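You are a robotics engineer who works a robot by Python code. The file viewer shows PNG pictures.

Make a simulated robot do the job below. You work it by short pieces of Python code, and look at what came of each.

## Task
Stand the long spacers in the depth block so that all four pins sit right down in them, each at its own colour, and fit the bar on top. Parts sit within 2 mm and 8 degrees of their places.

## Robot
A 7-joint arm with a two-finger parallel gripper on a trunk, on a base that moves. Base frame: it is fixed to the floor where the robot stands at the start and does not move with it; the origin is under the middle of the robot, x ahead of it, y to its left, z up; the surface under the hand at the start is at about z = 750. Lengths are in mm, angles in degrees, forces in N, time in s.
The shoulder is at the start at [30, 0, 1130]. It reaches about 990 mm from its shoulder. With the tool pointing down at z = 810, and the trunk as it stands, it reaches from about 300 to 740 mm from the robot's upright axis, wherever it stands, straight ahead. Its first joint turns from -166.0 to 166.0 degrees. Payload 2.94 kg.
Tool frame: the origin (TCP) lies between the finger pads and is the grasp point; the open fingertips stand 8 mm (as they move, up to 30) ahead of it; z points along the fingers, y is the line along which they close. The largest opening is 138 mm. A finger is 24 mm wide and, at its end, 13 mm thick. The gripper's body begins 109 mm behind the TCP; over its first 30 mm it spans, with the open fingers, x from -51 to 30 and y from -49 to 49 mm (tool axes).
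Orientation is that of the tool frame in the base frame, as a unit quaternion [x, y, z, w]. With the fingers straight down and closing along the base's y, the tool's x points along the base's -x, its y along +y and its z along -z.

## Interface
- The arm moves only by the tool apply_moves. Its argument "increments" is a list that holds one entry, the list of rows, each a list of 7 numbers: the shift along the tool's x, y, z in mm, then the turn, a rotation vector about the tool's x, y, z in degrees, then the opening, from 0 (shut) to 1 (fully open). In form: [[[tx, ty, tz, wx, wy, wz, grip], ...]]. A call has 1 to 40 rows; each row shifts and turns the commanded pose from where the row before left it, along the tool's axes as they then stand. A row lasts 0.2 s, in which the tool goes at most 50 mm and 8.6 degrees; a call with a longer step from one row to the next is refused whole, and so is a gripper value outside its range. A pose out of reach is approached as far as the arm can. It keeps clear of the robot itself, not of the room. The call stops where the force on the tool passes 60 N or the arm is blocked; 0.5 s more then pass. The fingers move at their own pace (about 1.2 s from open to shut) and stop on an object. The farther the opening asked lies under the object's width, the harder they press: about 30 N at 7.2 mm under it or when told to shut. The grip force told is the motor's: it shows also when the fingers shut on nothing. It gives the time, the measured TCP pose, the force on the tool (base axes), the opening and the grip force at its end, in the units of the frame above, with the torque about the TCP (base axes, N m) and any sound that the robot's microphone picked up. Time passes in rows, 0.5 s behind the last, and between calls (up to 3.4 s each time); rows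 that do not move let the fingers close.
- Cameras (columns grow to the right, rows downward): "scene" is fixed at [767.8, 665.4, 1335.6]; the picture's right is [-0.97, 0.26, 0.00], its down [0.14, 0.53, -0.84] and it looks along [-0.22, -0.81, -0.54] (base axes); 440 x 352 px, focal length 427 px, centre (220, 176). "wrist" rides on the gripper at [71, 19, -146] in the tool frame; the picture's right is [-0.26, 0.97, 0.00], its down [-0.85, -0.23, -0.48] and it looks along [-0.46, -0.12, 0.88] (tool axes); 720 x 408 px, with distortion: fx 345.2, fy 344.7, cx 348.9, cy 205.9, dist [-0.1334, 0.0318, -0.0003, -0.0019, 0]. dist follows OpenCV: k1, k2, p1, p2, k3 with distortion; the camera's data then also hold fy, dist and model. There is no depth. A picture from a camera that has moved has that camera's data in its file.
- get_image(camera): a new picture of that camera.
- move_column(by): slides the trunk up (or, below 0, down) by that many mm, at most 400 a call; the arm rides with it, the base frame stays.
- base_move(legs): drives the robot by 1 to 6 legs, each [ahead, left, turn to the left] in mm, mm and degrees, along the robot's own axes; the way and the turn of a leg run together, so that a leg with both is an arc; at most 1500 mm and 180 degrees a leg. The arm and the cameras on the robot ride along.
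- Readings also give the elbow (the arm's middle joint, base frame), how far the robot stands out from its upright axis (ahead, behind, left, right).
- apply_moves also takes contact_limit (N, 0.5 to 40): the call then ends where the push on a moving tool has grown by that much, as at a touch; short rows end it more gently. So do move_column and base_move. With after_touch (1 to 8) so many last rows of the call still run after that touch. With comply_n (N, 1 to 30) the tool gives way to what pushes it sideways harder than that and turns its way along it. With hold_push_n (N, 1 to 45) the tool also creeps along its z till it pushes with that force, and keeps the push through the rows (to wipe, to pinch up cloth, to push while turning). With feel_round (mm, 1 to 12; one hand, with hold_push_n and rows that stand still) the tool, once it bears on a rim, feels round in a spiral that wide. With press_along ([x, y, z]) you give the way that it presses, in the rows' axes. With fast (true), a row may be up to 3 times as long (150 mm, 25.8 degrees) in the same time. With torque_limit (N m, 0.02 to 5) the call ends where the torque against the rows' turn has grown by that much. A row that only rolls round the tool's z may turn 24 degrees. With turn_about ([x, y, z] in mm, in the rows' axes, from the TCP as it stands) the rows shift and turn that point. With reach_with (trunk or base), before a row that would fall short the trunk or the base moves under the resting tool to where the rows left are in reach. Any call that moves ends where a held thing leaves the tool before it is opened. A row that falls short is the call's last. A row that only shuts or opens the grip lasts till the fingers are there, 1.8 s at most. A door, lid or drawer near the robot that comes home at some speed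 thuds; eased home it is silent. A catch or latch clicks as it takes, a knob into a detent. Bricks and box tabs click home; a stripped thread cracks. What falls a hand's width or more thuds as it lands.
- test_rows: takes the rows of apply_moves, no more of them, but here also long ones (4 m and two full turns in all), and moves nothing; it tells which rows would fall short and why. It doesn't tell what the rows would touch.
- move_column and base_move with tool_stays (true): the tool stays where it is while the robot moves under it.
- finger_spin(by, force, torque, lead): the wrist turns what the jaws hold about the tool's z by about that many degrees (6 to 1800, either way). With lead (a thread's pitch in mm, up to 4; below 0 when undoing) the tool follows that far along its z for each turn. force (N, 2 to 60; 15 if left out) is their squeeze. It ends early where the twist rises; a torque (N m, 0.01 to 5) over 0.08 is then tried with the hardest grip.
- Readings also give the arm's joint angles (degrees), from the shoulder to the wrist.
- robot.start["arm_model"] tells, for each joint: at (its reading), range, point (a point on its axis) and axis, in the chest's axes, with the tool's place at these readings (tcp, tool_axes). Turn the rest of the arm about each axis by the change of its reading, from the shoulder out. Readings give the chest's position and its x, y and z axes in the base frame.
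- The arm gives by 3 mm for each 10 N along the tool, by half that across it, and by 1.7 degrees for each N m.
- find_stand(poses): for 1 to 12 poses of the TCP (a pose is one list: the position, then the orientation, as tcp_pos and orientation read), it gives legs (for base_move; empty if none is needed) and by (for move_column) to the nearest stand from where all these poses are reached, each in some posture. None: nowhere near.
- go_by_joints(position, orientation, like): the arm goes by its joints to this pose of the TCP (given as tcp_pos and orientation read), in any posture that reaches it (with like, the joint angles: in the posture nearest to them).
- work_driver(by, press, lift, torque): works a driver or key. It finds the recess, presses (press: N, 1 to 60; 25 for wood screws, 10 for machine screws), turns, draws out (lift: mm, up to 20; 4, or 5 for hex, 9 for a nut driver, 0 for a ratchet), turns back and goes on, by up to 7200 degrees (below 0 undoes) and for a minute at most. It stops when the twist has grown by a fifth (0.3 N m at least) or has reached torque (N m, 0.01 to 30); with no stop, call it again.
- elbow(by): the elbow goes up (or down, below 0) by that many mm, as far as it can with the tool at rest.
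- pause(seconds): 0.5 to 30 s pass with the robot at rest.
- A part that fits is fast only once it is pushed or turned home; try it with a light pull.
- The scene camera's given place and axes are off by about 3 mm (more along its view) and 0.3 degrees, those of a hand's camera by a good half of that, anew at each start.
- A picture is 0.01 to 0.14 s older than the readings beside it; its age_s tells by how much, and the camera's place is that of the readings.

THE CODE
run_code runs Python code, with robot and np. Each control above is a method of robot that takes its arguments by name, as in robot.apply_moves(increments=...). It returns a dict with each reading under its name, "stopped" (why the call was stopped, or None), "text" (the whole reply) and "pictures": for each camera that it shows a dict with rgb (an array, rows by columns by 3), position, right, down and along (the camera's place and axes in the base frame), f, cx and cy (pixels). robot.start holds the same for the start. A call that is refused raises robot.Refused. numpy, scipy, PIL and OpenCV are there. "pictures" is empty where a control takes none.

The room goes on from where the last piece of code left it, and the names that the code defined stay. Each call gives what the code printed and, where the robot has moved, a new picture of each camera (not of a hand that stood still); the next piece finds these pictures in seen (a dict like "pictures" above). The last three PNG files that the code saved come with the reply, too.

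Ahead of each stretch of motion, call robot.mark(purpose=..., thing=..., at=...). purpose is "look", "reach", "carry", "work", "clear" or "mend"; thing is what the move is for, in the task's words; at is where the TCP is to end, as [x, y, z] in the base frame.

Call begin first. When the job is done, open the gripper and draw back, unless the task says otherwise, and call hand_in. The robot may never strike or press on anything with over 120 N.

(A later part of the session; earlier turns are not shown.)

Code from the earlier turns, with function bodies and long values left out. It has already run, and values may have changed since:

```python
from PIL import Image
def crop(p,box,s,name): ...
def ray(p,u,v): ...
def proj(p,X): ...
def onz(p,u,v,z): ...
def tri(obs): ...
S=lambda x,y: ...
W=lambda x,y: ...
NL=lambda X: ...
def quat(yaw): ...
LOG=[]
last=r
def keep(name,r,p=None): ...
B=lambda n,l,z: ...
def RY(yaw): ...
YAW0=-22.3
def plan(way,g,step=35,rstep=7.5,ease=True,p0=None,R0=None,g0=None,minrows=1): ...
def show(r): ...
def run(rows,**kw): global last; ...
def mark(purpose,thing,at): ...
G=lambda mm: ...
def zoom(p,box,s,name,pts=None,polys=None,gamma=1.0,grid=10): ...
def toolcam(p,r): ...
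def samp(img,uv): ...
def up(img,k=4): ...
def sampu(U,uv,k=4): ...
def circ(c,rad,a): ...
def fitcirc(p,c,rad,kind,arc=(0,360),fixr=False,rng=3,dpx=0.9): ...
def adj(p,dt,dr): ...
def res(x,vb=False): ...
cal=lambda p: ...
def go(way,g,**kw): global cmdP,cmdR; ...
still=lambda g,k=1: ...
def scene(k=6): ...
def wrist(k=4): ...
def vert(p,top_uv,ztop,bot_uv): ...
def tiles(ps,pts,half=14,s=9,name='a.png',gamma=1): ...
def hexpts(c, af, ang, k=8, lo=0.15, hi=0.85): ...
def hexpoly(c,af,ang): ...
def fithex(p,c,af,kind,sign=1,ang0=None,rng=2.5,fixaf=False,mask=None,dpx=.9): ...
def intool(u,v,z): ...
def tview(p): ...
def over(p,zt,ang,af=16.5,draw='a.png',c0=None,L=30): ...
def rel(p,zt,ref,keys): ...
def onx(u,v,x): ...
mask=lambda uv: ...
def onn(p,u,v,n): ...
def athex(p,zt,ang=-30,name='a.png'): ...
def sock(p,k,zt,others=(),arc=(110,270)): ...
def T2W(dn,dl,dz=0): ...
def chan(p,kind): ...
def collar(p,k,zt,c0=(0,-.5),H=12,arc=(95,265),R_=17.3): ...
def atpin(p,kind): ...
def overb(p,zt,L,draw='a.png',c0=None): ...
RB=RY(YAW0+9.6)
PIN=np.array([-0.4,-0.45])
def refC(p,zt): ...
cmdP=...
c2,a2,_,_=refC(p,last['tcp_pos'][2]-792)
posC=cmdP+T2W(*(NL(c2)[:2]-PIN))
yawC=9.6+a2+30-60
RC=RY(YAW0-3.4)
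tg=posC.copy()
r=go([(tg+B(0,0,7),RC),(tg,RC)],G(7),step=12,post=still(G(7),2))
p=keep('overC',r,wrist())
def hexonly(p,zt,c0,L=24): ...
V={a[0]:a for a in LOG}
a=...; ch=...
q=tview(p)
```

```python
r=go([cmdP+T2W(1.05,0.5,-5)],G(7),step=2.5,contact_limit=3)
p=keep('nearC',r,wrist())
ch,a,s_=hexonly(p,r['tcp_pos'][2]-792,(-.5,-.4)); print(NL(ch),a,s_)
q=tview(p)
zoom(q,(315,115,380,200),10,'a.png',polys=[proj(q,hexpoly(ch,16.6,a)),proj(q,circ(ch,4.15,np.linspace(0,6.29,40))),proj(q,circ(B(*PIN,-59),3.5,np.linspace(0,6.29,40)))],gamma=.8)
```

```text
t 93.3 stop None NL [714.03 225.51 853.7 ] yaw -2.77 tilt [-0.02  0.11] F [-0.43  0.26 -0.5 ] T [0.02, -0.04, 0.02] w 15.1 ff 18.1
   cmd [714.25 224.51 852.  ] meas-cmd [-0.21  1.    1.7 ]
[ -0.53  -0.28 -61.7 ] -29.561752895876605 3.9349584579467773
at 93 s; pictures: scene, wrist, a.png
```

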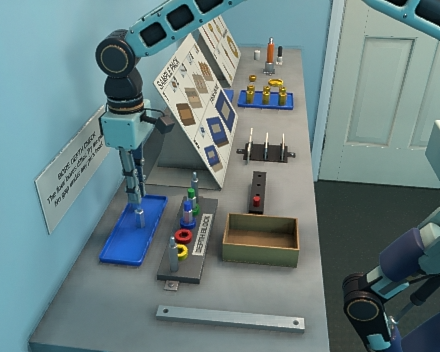

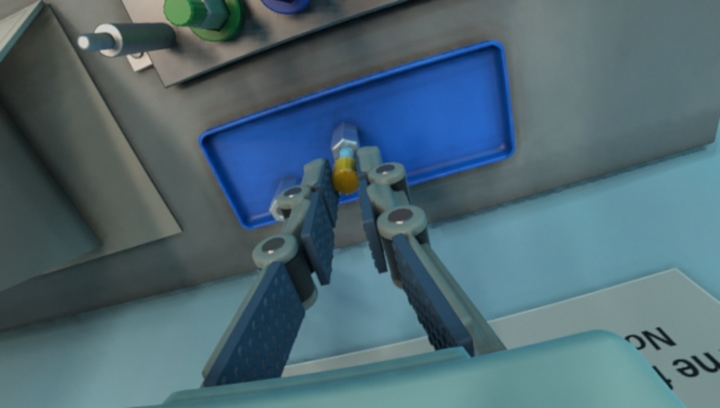

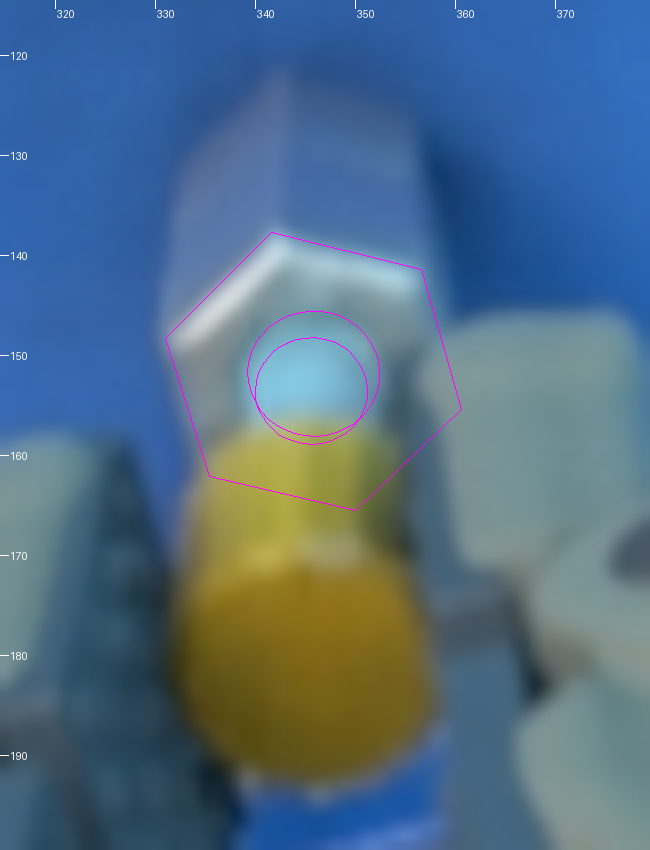

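```python
h=cmdP.copy()
r=go([h+B(0,0,-32)],G(7),step=2,ease=False,contact_limit=3)
if r['stopped']: cmdP=np.array([h[0],h[1],r['tcp_pos'][2]-.5])
print('head underside z',r['tcp_pos'][2]-34.3)
p=keep('inC',r,wrist())
zoom(p,(300,110,400,210),8,'a.png',gamma=.8)
```

```text
t 96.9 stop stopped in row 16: the force on the tool changed by as much as was asked; the commanded pose now lies on the row's line, as far along as the tool got NL [713.79 227.14 827.1 ] yaw -2.77 tilt [-0.02  0.11] F [ 0.51 -0.44  0.3 ] T [0.01, 0.0, 0.01] w 15.1 ff 18.3
clock: 96.9
tcp_pos: [746.6, -60.7, 827.1]
orientation: [0.217, 0.976, 0.001, 0.0]
wrist_force: [0.3, -0.6, 0.3]
wrist_torque: [0.01, 0.0, 0.01]
width: 15.1
finger_force: 18.3
joint angles: [-0.7, 63.0, 2.7, 60.4, -2.8, 56.6, 6.1]
elbow: [451.3, 41.6, 1263.2]
joints allow a turn about the tool's z of: [190.0, -200.0]
trunk travel left (down, up): [-350.0, 104.0]
robot x, y, heading: [113.8, 178.7, -22.7]
stands out: [729.0, 283.0, 283.0, 283.0]
chest position: [112.7, 177.0, 1130.2]
chest axes: [[0.9236, -0.3835, 0.0001], [0.3835, 0.9236, 0.0], [-0.0001, 0.0, 1.0]]
stopped in row 16: the force on the tool changed by as much as was asked; the commanded pose now lies on the row's line, as far along as the tool got
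   cmd [713.79 227.14 827.1 ] meas-cmd [0. 0. 0.]
head underside z 792.8000000000001
at 97 s; pictures: scene, wrist, a.png
```

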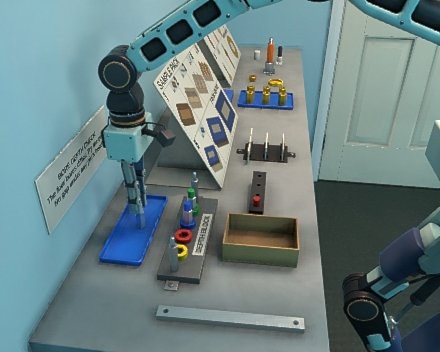

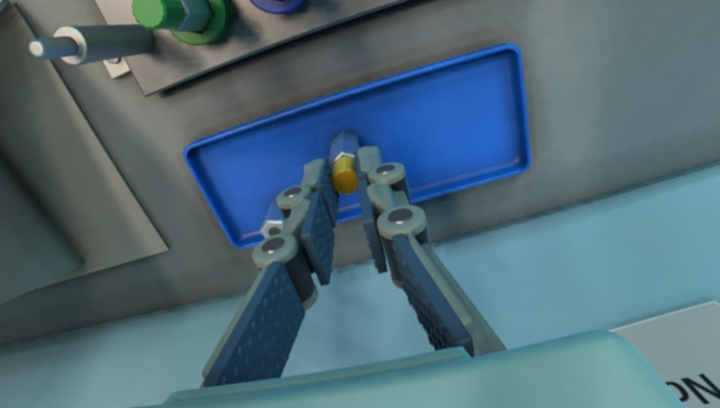

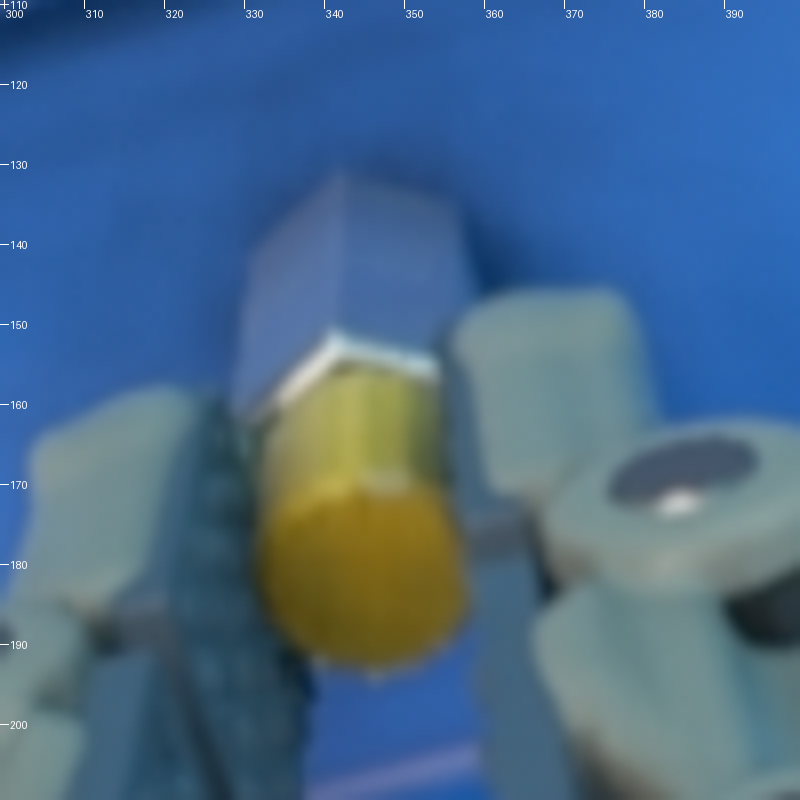

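```python
tg=cmdP.copy(); tg[2]=804.8
mark('reach','long spacer with the yellow pin',tg)
r=go([tg],G(27),step=8,pre=still(G(27)))
p=keep('atC',r,wrist())
q=tview(p); zt=r['tcp_pos'][2]-792
zoom(q,(300,130,400,230),9,'a.png',gamma=.8,polys=[proj(q,hexpoly(B(0,-.5,-zt),17,-30)),proj(q,hexpoly(B(0,-.5,-zt-40),17,-30))])
print(NL(fitcirc(q,B(0,0,-zt+18),7.2,'yellow',rng=2)[0]))
```

```text
t 99.0 stop None NL [713.75 227.77 805.  ] yaw -2.77 tilt [-0.02  0.11] F [-0.27  0.65  0.2 ] T [-0.03, 0.0, 0.01] w 27.0 ff 0.1
   cmd [714.25 224.51 804.8 ] meas-cmd [-0.49  3.26  0.2 ]
[ 0.28 -0.79  5.  ]
at 99 s; pictures: scene, wrist, a.png
```

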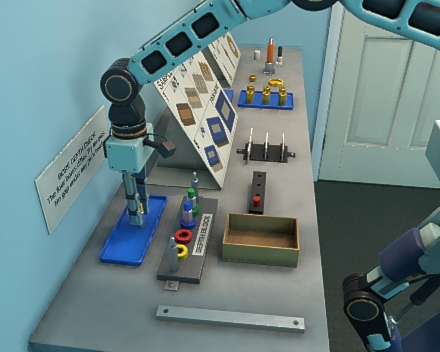

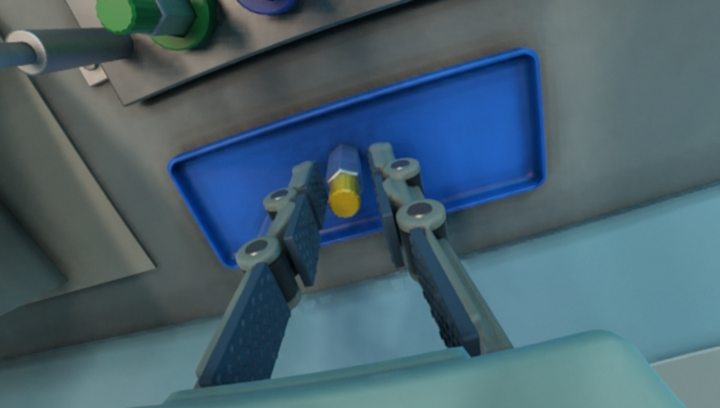

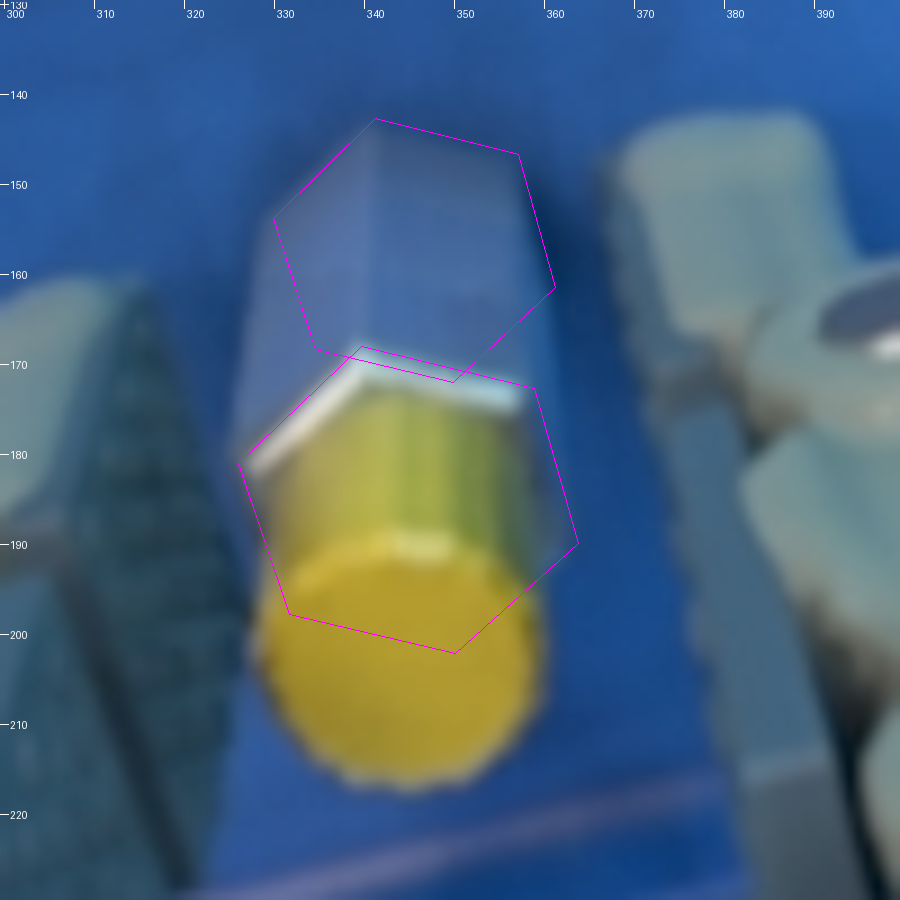

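```python
r=go([cmdP+B(0,0,0.01)],G(9),post=still(G(9)))
gz=r['tcp_pos'][2]; assert 14<r['width']<19
RYl=RY(YAW0+59.5); tg=B(611.5,313.2,835)
mark('carry','long spacer with the yellow pin (to the yellow socket)',tg+B(0,0,-20))
r=go([cmdP+B(0,0,25),(cmdP+B(-8,12,58),RY(YAW0+6)),(B(660,285,878),RY(YAW0+40)),(tg+B(8,-3,41),RY(YAW0+58)),(tg+B(0,0,28),RYl),(tg,RYl)],G(9),step=22,post=still(G(9),1))
p=keep('overYellow',r,wrist())
def socket(p,k,zt):
    q=tview(p); c,_,s_=collar(p,k,zt,arc=(125,240)); print('collar',NL(c),round(s_,1))
    mask=lambda uv:(uv[:,1]<156)&(uv[:,0]<355)
    cf,a,af,s_=fithex(q,B(0,-.5,-(gz-752)),17,'blue',ang0=-30,rng=1.5,fixaf=True,mask=mask);print('foot',NL(cf),round(a,1),round(s_,1))
    a1=zoom(q,(310,115,380,200),10,None,polys=[proj(q,circ(c,17.3,np.linspace(0,6.29,50))),proj(q,hexpoly(c+B(0,0,12),20,-30)),proj(q,hexpoly(B(0,-.5,-(gz-752)),17,-30))],gamma=.8)
    a2=zoom(q,(310,115,380,200),10,None,gamma=.8)
    W_=Image.new('RGB',(1400,850));W_.paste(a1,(0,0));W_.paste(a2,(700,0));W_.save('a.png'); return NL(c)
cs=socket(p,'yellow',r['tcp_pos'][2]-776)
```

```text
t 100.0 stop None NL [713.84 227.81 805.  ] yaw -2.77 tilt [-0.02  0.11] F [ 0.54 -0.53 -0.3 ] T [0.01, 0.0, 0.01] w 17.0 ff 25.8
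   cmd [714.25 224.51 804.81] meas-cmd [-0.4   3.3   0.19]
t 103.2 stop None NL [611.69 315.07 836.1 ] yaw 59.64 tilt [-0.24  0.1 ] F [-0.77 -0.75 -0.6 ] T [0.0, 0.0, -0.04] w 17.0 ff 25.4
   cmd [611.5 313.2 835. ] meas-cmd [0.19 1.87 1.1 ]
collar [  0.15   1.21 -72.1 ] 6.6
foot [ -0.1   -0.54 -53.  ] -31.5 2.5
at 103 s; pictures: scene, wrist, a.png
```

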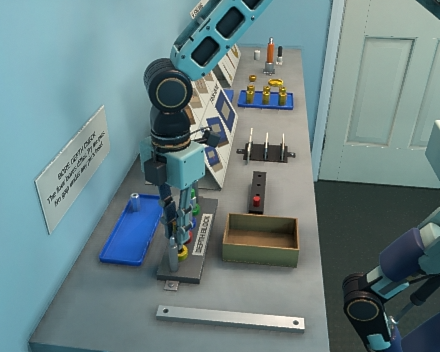

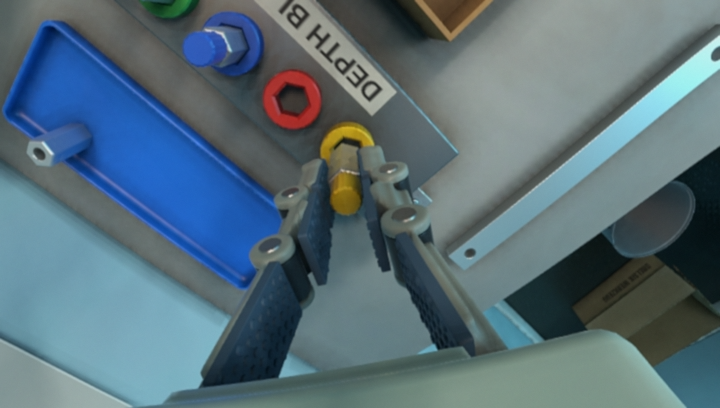

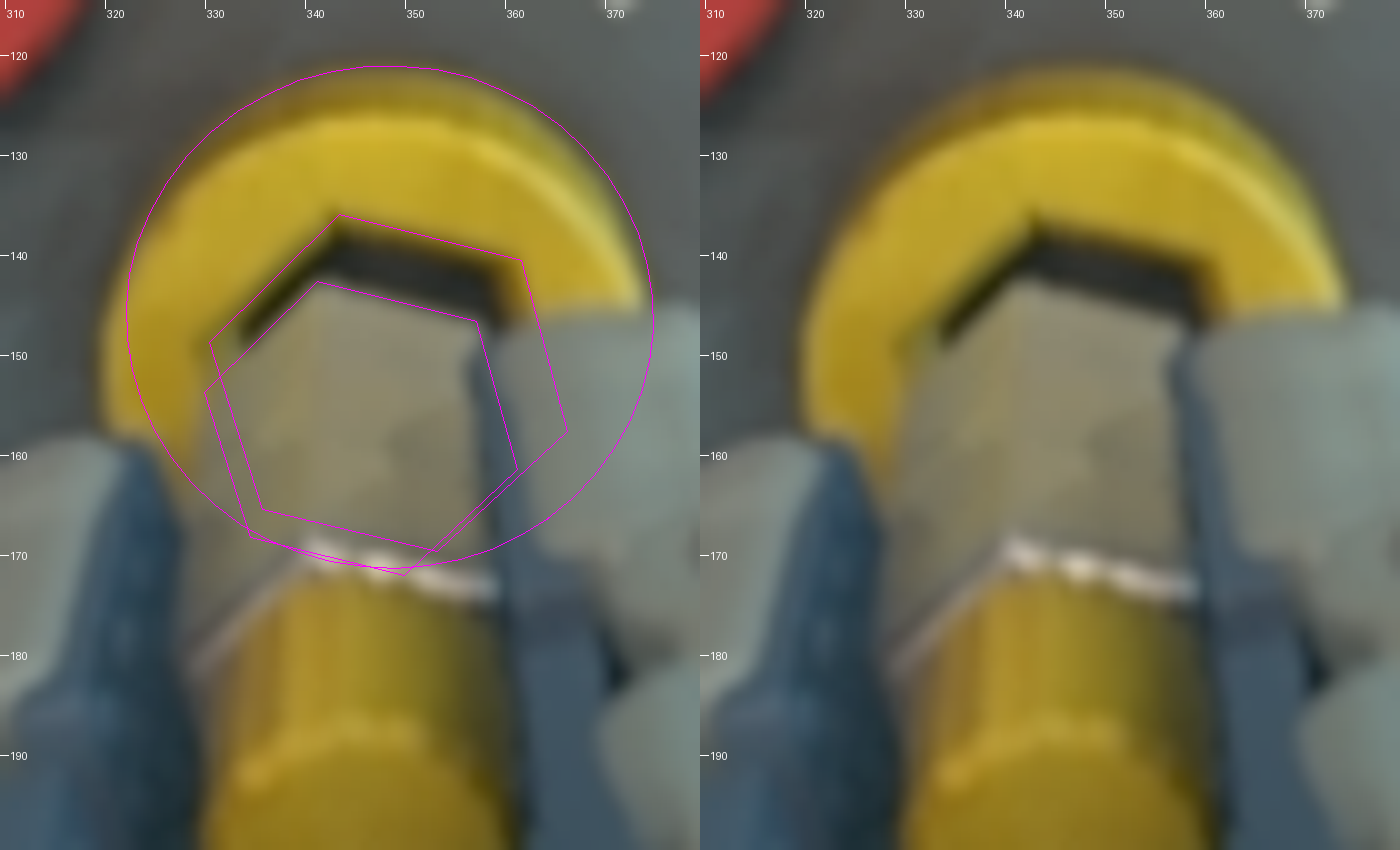

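```python
h=cmdP+T2W(-0.4,1.2)
r=go([h+B(0,0,-3),h+B(0,0,-24)],G(9),step=2,ease=False,contact_limit=8)
if r['stopped']: cmdP=np.array([h[0],h[1],r['tcp_pos'][2]])
print('foot z',r['tcp_pos'][2]-(gz-752))
p=keep('inYellow',r,wrist())
cs=socket(p,'yellow',r['tcp_pos'][2]-776)
```

```text
t 106.4 stop stopped in row 13: the force on the tool changed by as much as was asked; the commanded pose now lies on the row's line, as far along as the tool got NL [611.68 316.15 816.4 ] yaw 59.64 tilt [-0.08  0.09] F [ 0.8 -0.1 -0.5] T [-0.01, -0.01, 0.04] w 17.0 ff 25.9
clock: 106.4
tcp_pos: [685.9, 60.4, 816.4]
orientation: [-0.32, 0.947, 0.001, 0.0]
wrist_force: [0.7, -0.4, -0.5]
wrist_torque: [-0.01, -0.01, 0.04]
width: 17.0
finger_force: 25.9
joint angles: [-1.5, 51.8, 14.7, 88.3, -17.1, 42.2, -36.4]
elbow: [421.5, 66.6, 1327.7]
joints allow a turn about the tool's z of: [260.0, -160.0]
trunk travel left (down, up): [-350.0, 104.0]
robot x, y, heading: [113.8, 178.7, -22.7]
stands out: [630.0, 283.0, 283.0, 283.0]
chest position: [112.8, 177.0, 1130.2]
chest axes: [[0.9236, -0.3835, 0.0], [0.3835, 0.9236, 0.0], [0.0, 0.0, 1.0]]
stopped in row 13: the force on the tool changed by as much as was asked; the commanded pose now lies on the row's line, as far along as the tool got
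   cmd [611.68 316.15 816.4 ] meas-cmd [0. 0. 0.]
foot z 763.4
collar [  0.06  -0.16 -52.4 ] 6.4
foot [  0.32  -2.09 -53.  ] -30.5 1.1
at 106 s; pictures: scene, wrist, a.png
```

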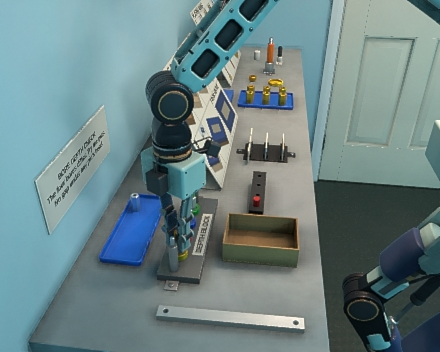

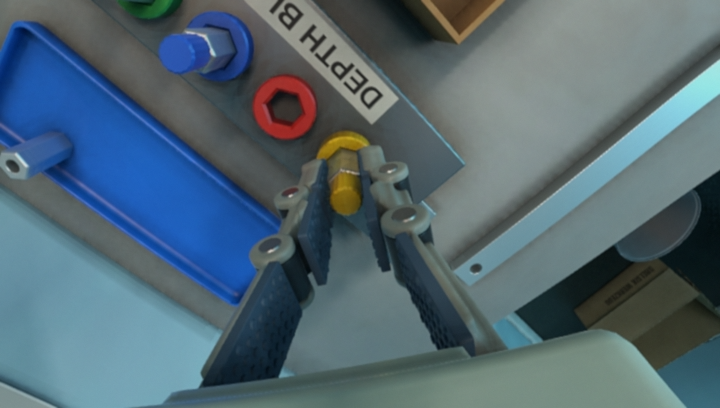

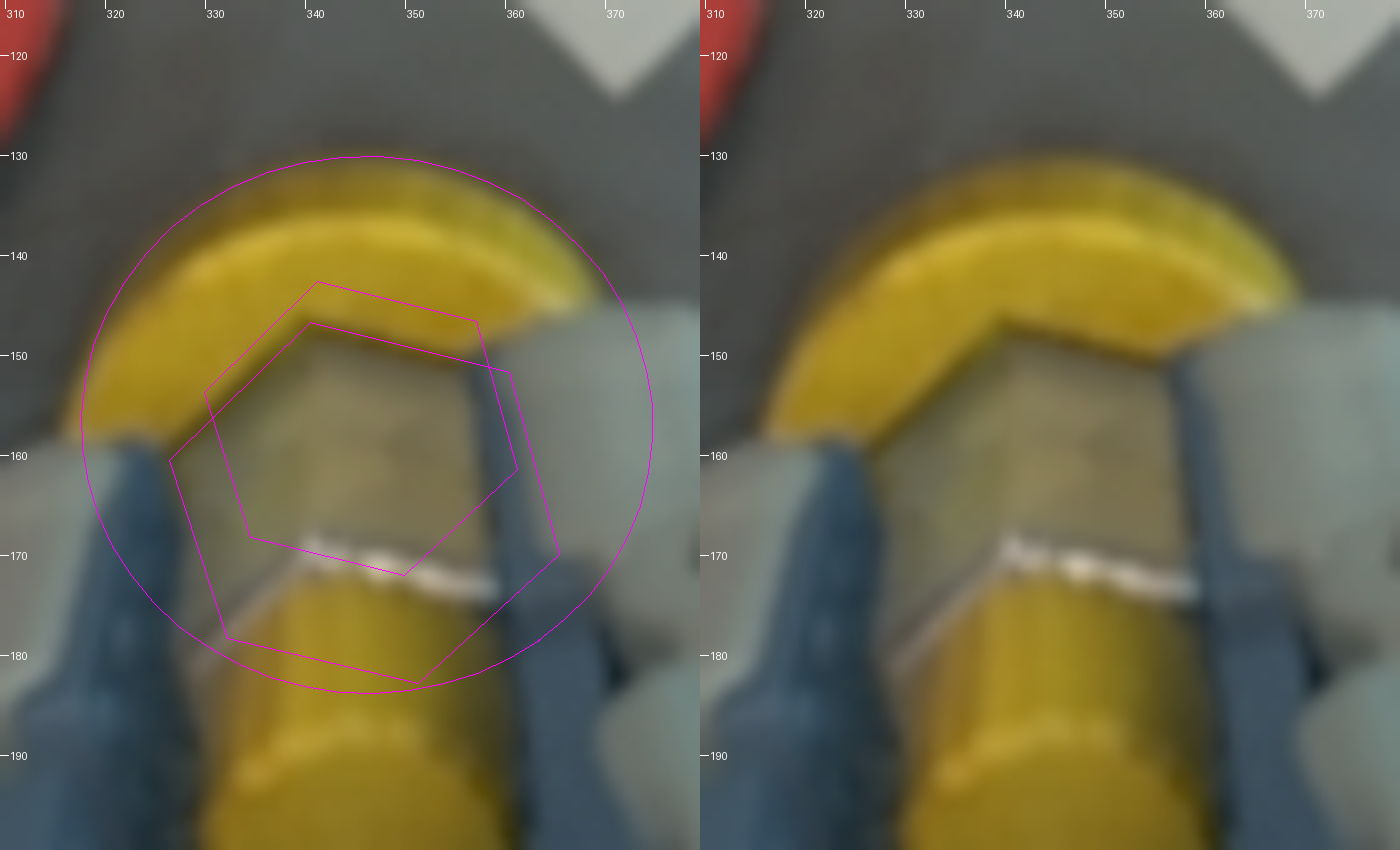

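```python
mark('clear','long spacer in the yellow socket',cmdP+B(0,0,60))
r=go([cmdP+B(0,0,60)],G(26),step=20,pre=still(G(26)))
keep('relYellow',r,wrist())
tg=B(740.0,170.2,805)
mark('reach','long spacer for the red pin',tg)
r=go([(cmdP+B(25,-18,2),RY(YAW0+50)),(tg+B(-12,14,52),RY(YAW0+12)),(tg+B(0,0,34),RB),(tg,RB)],G(30),step=24)
p=keep('atB',r,wrist())
cB,aB=athex(p,r['tcp_pos'][2]-792)
```

```text
t 108.1 stop None NL [609.55 315.28 877.7 ] yaw 59.64 tilt [-0.08  0.09] F [-0.66 -0.49 -0.5 ] T [-0.03, -0.01, -0.01] w 25.4 ff 0.2
   cmd [610.26 313.46 876.4 ] meas-cmd [-0.71  1.81  1.3 ]
t 111.0 stop None NL [739.95 173.13 803.8 ] yaw 10.24 tilt [-0.03  0.11] F [-0.99  1.11 -0.2 ] T [0.01, -0.03, 0.0] w 29.8 ff 0.2
   cmd [740.  170.2 805. ] meas-cmd [-0.05  2.93 -1.2 ]
hex [  0.07  -0.61 -11.8 ] -30.6 16.6 7.7 bore [  0.11  -0.7  -11.8 ] 4.14
at 111 s; pictures: scene, wrist, a.png
```

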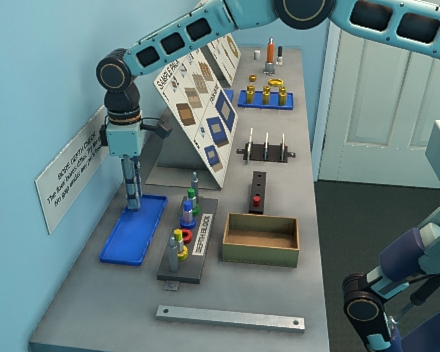

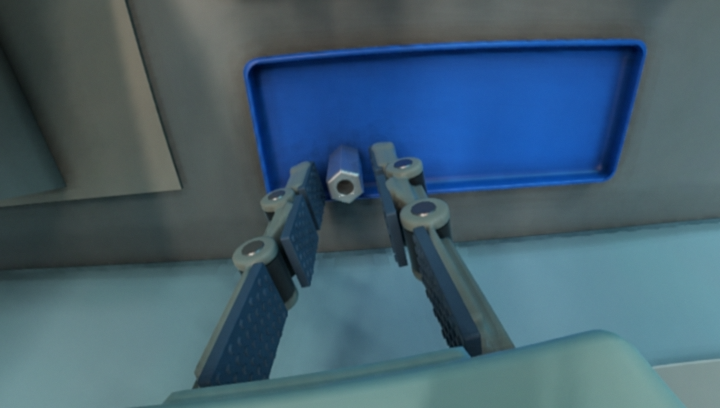

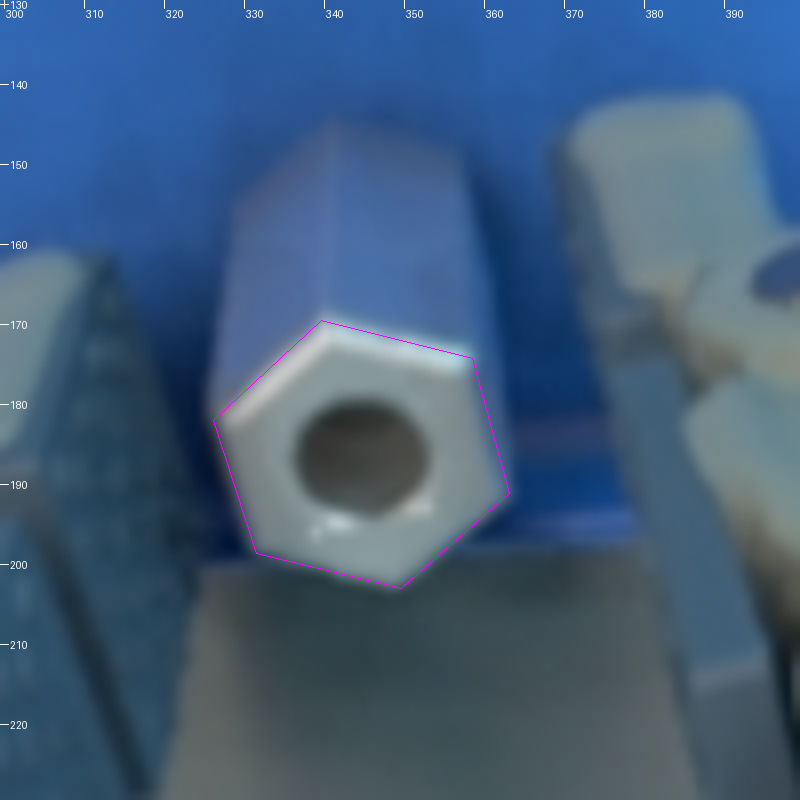

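```python
r=go([cmdP+B(0,0,0.01)],G(9),post=still(G(9)))
gz=r['tcp_pos'][2]+.3; assert 14<r['width']<19
Rr=RY(YAW0-0.6); tg=B(611.3,267.4,835)
mark('carry','long spacer (to the red socket)',tg+B(0,0,-20))
r=go([cmdP+B(0,0,22),(cmdP+B(-12,14,50),RY(YAW0+8)),(B(670,250,872),RY(YAW0+2)),(tg+B(12,0,36),Rr),(tg+B(0,0,24),Rr),(tg,Rr)],G(9),step=22,post=still(G(9),1))
p=keep('overRed',r,wrist())
cs=socket(p,'red',r['tcp_pos'][2]-776)
```

```text
t 111.9 stop None NL [740.04 173.16 803.8 ] yaw 10.24 tilt [-0.03  0.11] F [ 0.36 -0.61 -0.1 ] T [-0.01, 0.04, -0.01] w 17.3 ff 22.2
   cmd [740.   170.2  805.01] meas-cmd [ 0.04  2.96 -1.21]
t 114.9 stop None NL [609.62 269.26 835.9 ] yaw -0.19 tilt [-0.02  0.11] F [ 0.59  0.14 -1.4 ] T [0.02, -0.01, 0.03] w 17.3 ff 22.9
   cmd [611.3 267.4 835. ] meas-cmd [-1.68  1.86  0.9 ]
collar [  2.13  -1.14 -71.9 ] 7.6
foot [  0.36  -0.56 -52.1 ] -30.0 2.4
at 115 s; pictures: scene, wrist, a.png
```

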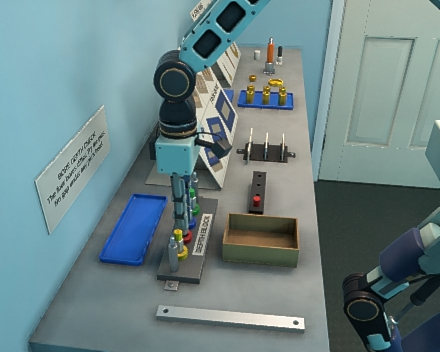

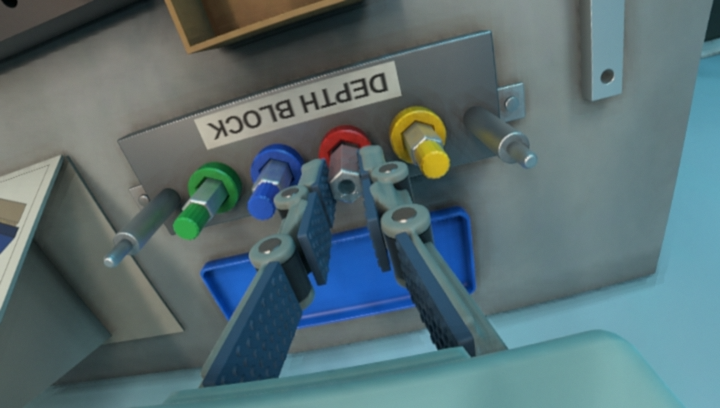

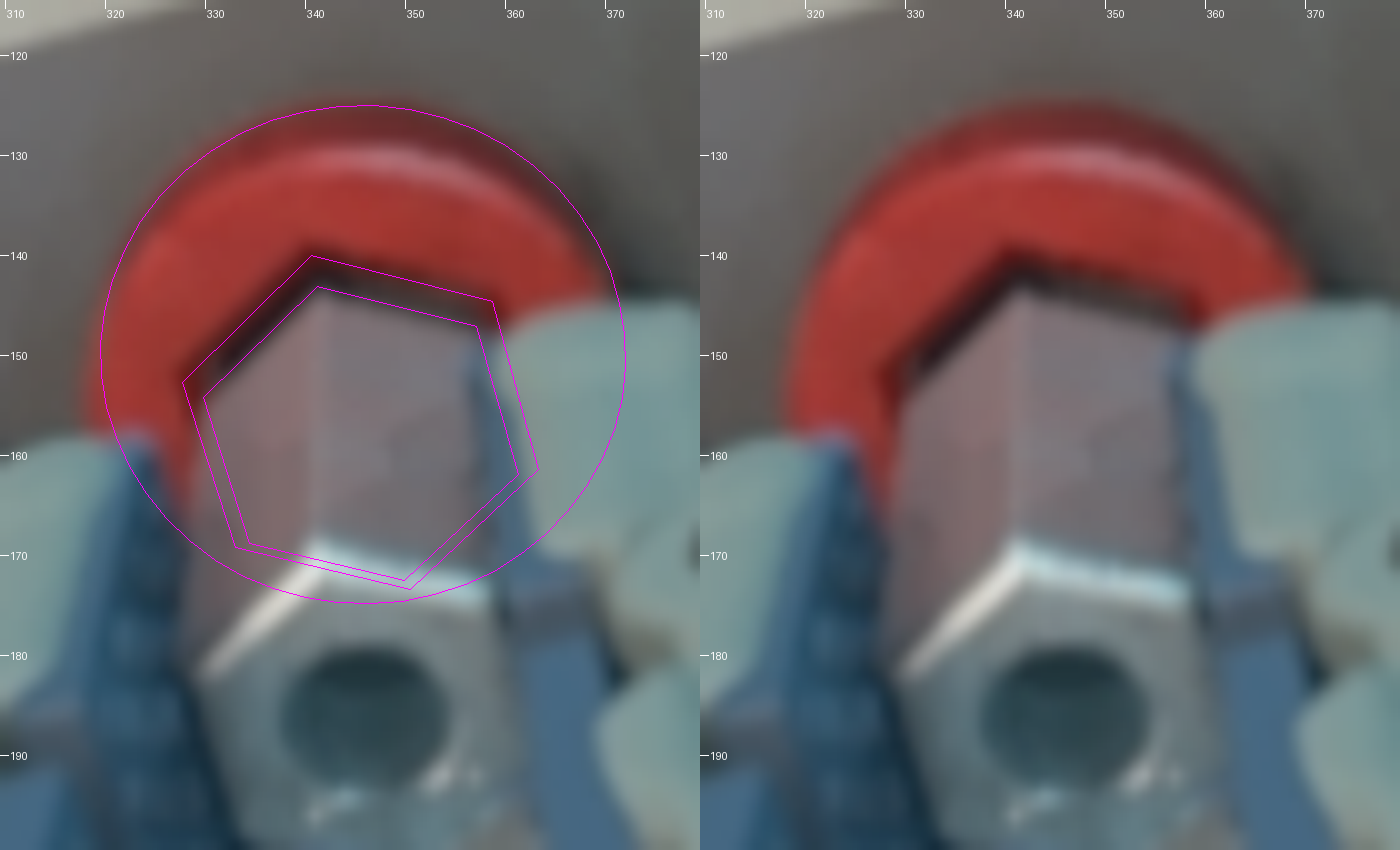

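```python
h=cmdP+T2W(0.9,-0.7)
r=go([h+B(0,0,-3),h+B(0,0,-24)],G(9),step=2,ease=False,contact_limit=8)
if r['stopped']: cmdP=np.array([h[0],h[1],r['tcp_pos'][2]])
print('foot z',r['tcp_pos'][2]-(gz-752))
p=keep('inRed',r,wrist())
cs=socket(p,'red',r['tcp_pos'][2]-776)
```

```text
t 118.1 stop stopped in row 13: the force on the tool changed by as much as was asked; the commanded pose now lies on the row's line, as far along as the tool got NL [611.   269.07 816.8 ] yaw -0.19 tilt [-0.02  0.11] F [0.59 0.67 0.6 ] T [0.05, -0.01, -0.03] w 17.3 ff 22.7
clock: 118.1
tcp_pos: [667.4, 17.1, 816.8]
orientation: [0.195, 0.981, 0.001, 0.0]
wrist_force: [0.8, 0.4, 0.6]
wrist_torque: [0.05, -0.01, -0.03]
width: 17.3
finger_force: 22.7
joint angles: [-5.2, 50.0, 2.3, 90.2, -2.6, 39.9, 8.7]
elbow: [423.5, 76.6, 1333.2]
joints allow a turn about the tool's z of: [200.0, -220.0]
trunk travel left (down, up): [-350.0, 103.0]
robot x, y, heading: [113.8, 178.7, -22.7]
stands out: [625.0, 283.0, 283.0, 283.0]
chest position: [112.7, 177.1, 1130.2]
chest axes: [[0.9235, -0.3835, 0.0001], [0.3835, 0.9235, 0.0], [-0.0001, 0.0001, 1.0]]
stopped in row 13: the force on the tool changed by as much as was asked; the commanded pose now lies on the row's line, as far along as the tool got
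   cmd [611.   269.07 816.8 ] meas-cmd [0. 0. 0.]
foot z 764.7
collar [  0.8   -0.18 -52.8 ] 7.4
foot [  2.76  -1.25 -52.1 ] -34.9 1.7
at 118 s; pictures: scene, wrist, a.png
```

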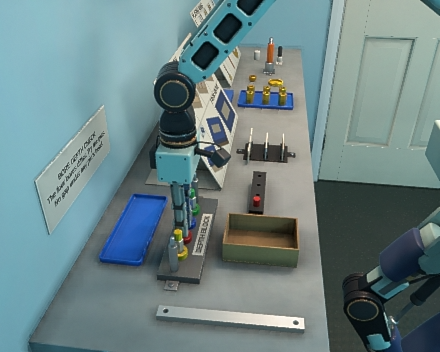

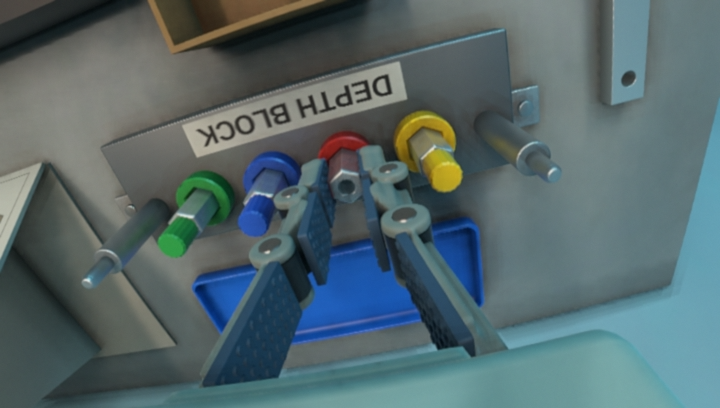

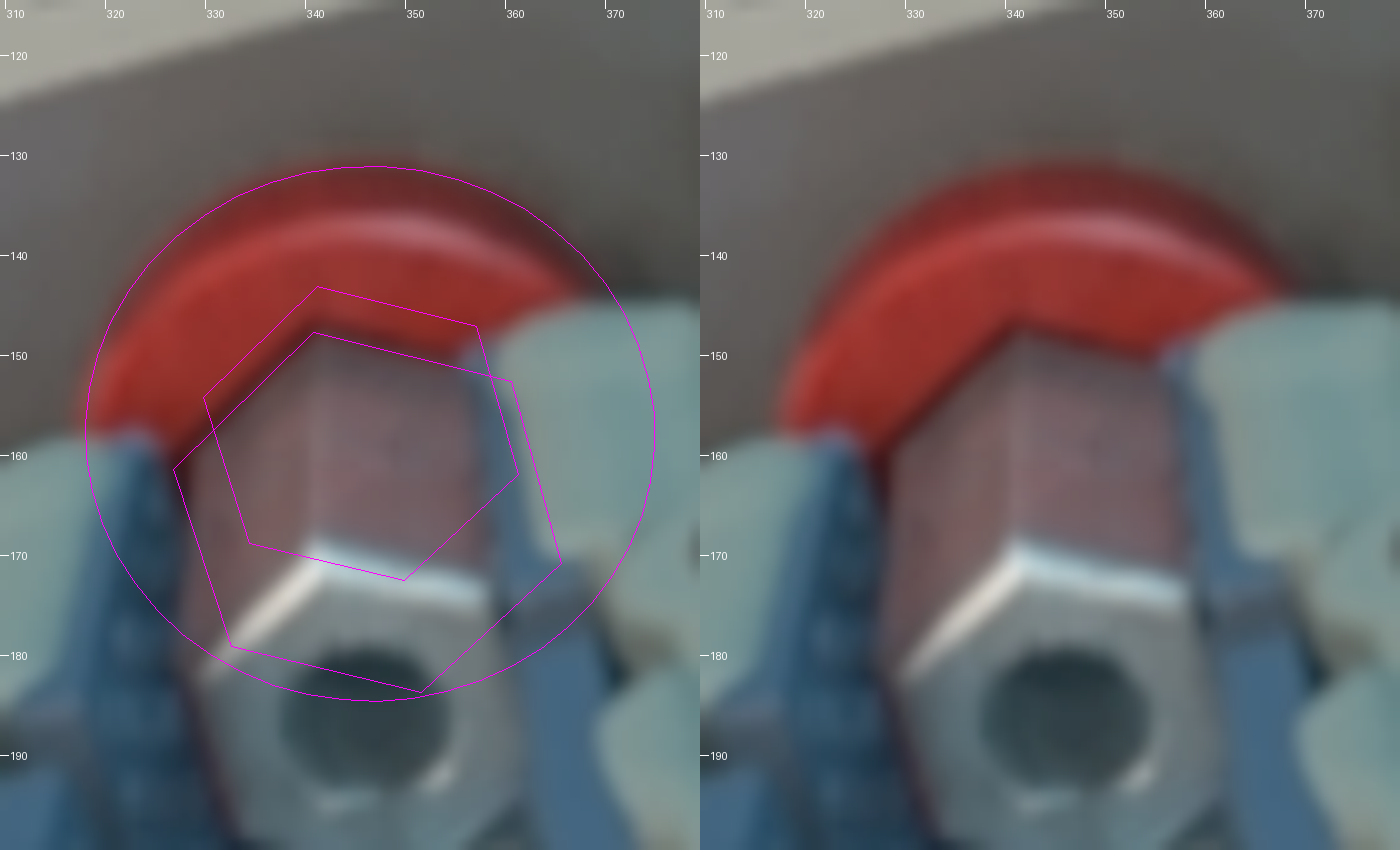

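```python
redXY=cmdP.copy()
mark('clear','long spacer in the red socket',cmdP+B(0,0,48))
r=go([cmdP+B(0,0,48)],G(23),step=18,pre=still(G(23)))
keep('relRed',r,wrist())
tg=B(471.3,160.0,819.0)
mark('reach','red pin',tg)
r=go([cmdP+B(-25,-10,4),tg+B(14,10,42),tg+B(0,0,25),tg],G(26),step=24)
p=keep('at_red2',r,wrist())
c=atpin(p,'red')
```

```text
t 119.7 stop None NL [609.79 269.12 862.6 ] yaw -0.18 tilt [0.09 0.13] F [ 0.19 -0.46  0.7 ] T [0.01, 0.01, -0.02] w 22.1 ff 0.0
   cmd [612.19 266.69 864.8 ] meas-cmd [-2.4   2.42 -2.2 ]
t 122.4 stop None NL [471.65 160.04 817.9 ] yaw -0.19 tilt [-0.02  0.11] F [ 0.32 -0.52  0.1 ] T [-0.01, 0.0, 0.0] w 25.5 ff 0.0
   cmd [471.3 160.  819. ] meas-cmd [ 0.35  0.04 -1.1 ]
head [  0.25   0.37 -16.9 ] 7.24 6.6
at 122 s; pictures: scene, wrist, a.png
```

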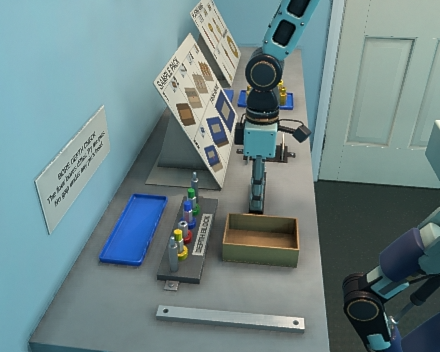

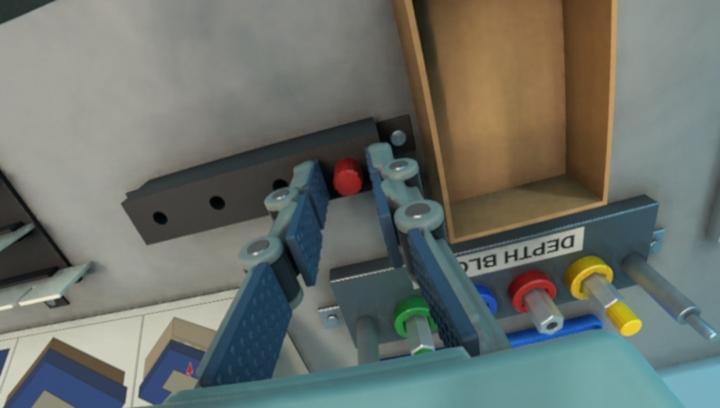

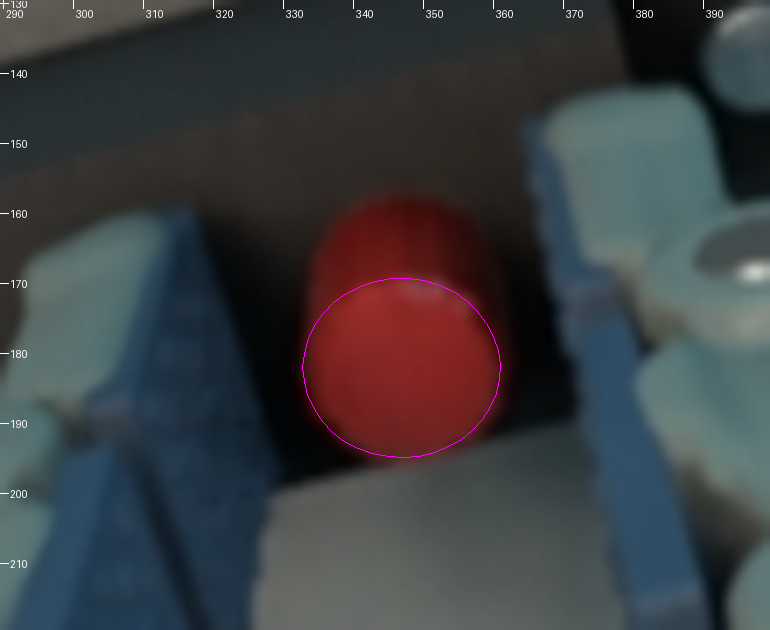

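```python
r=go([cmdP+B(0,0.7,0)],G(20),post=still(G(7)))
tg=redXY+B(0,0.3,0); tg[2]=862
mark('carry','red pin (into the spacer in the red socket)',tg+B(0,0,-23))
r=go([cmdP+B(0,0,24),cmdP+B(12,10,50),tg+B(-25,-10,17),tg+B(0,0,10),tg],G(7),step=20,post=still(G(7),2))
p=keep('overRedSp',r,wrist())
PIN=np.array([0.1,-0.45])
d=overb(p,r['tcp_pos'][2]-803.7,12)
```

```text
t 123.3 stop None NL [471.49 161.49 816.5 ] yaw -0.30 tilt [-0.02  0.11] F [0.39 0.37 0.2 ] T [-0.01, 0.0, -0.01] w 14.8 ff 19.8
   cmd [471.3 160.7 819. ] meas-cmd [ 0.19  0.79 -2.5 ]
t 126.4 stop None NL [610.45 267.77 860.6 ] yaw -0.30 tilt [-0.02  0.11] F [ 0.11 -0.28 -0.1 ] T [0.04, 0.0, -0.02] w 14.8 ff 20.7
   cmd [612.19 266.99 862.  ] meas-cmd [-1.74  0.77 -1.4 ]
bore [ -0.09  -0.24 -56.9 ] 6.6 offset [-0.19  0.21] | hex [ -0.31   0.33 -56.9 ] -29.4 3.1 offset [-0.41  0.78]
at 126 s; pictures: scene, wrist, a.png
```

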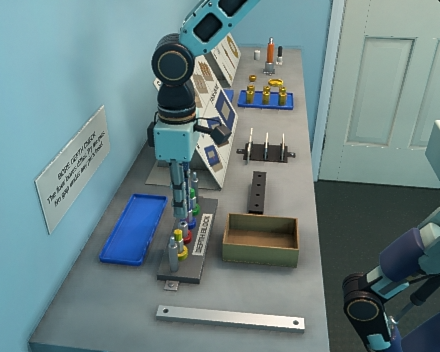

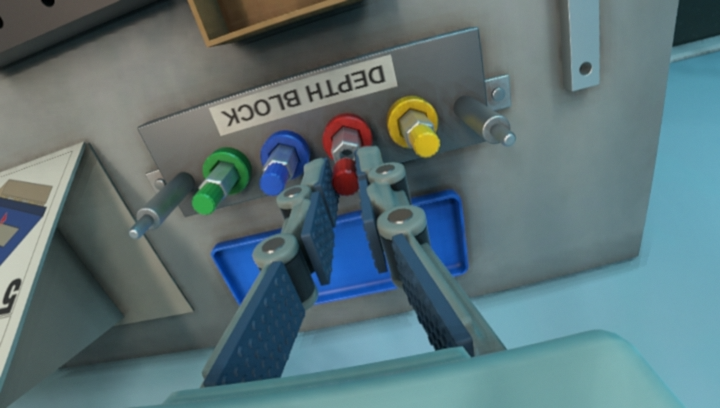

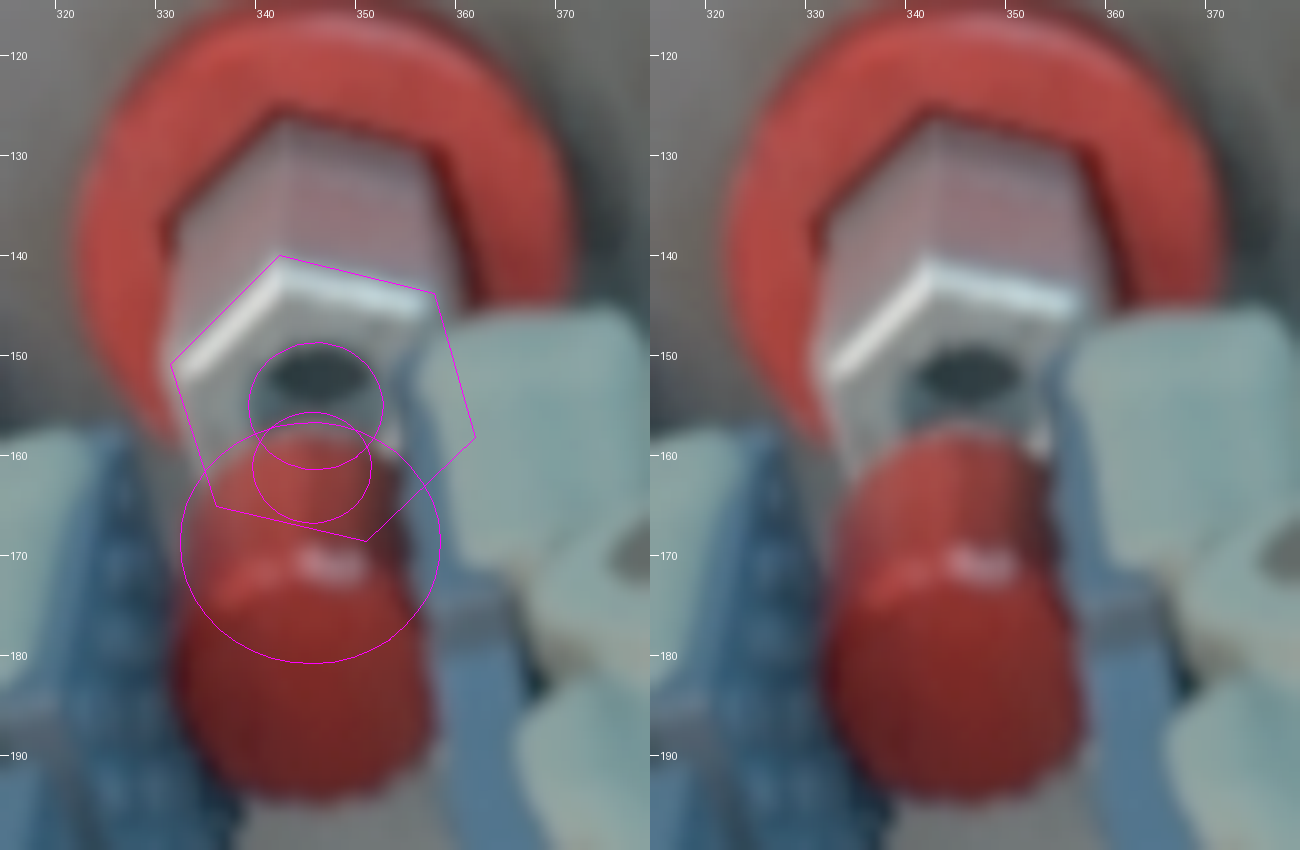

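```python
h=cmdP+B(-0.15,0.1,0)
r=go([h+B(0,0,-3),h+B(0,0,-30)],G(7),step=2.2,ease=False,contact_limit=4)
if r['stopped']: cmdP=np.array([h[0],h[1],r['tcp_pos'][2]])
print('head underside z',r['tcp_pos'][2]-32.7)
p=keep('inRedSp',r,wrist())
zoom(p,(240,100,460,220),6,'a.png',gamma=.8)
```

```text
t 129.7 stop stopped in row 14: the force on the tool changed by as much as was asked; the commanded pose now lies on the row's line, as far along as the tool got NL [610.73 269.72 837.3 ] yaw -0.30 tilt [-0.02  0.11] F [ 0.1 -0.5  0.8] T [0.0, 0.03, -0.04] w 14.8 ff 20.5
clock: 129.7
tcp_pos: [667.4, 17.8, 837.3]
orientation: [0.196, 0.981, 0.001, 0.0]
wrist_force: [-0.1, -0.5, 0.8]
wrist_torque: [0.0, 0.03, -0.04]
width: 14.8
finger_force: 20.5
joint angles: [-5.2, 47.7, 2.2, 90.5, -2.3, 41.8, 8.4]
elbow: [417.0, 80.2, 1346.3]
joints allow a turn about the tool's z of: [200.0, -220.0]
trunk travel left (down, up): [-350.0, 104.0]
robot x, y, heading: [113.8, 178.7, -22.7]
stands out: [625.0, 283.0, 283.0, 283.0]
chest position: [112.8, 177.0, 1130.3]
chest axes: [[0.9236, -0.3835, 0.0], [0.3835, 0.9236, 0.0], [0.0, 0.0, 1.0]]
stopped in row 14: the force on the tool changed by as much as was asked; the commanded pose now lies on the row's line, as far along as the tool got
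   cmd [610.73 269.72 837.3 ] meas-cmd [0. 0. 0.]
head underside z 804.5999999999999
at 130 s; pictures: scene, wrist, a.png
```

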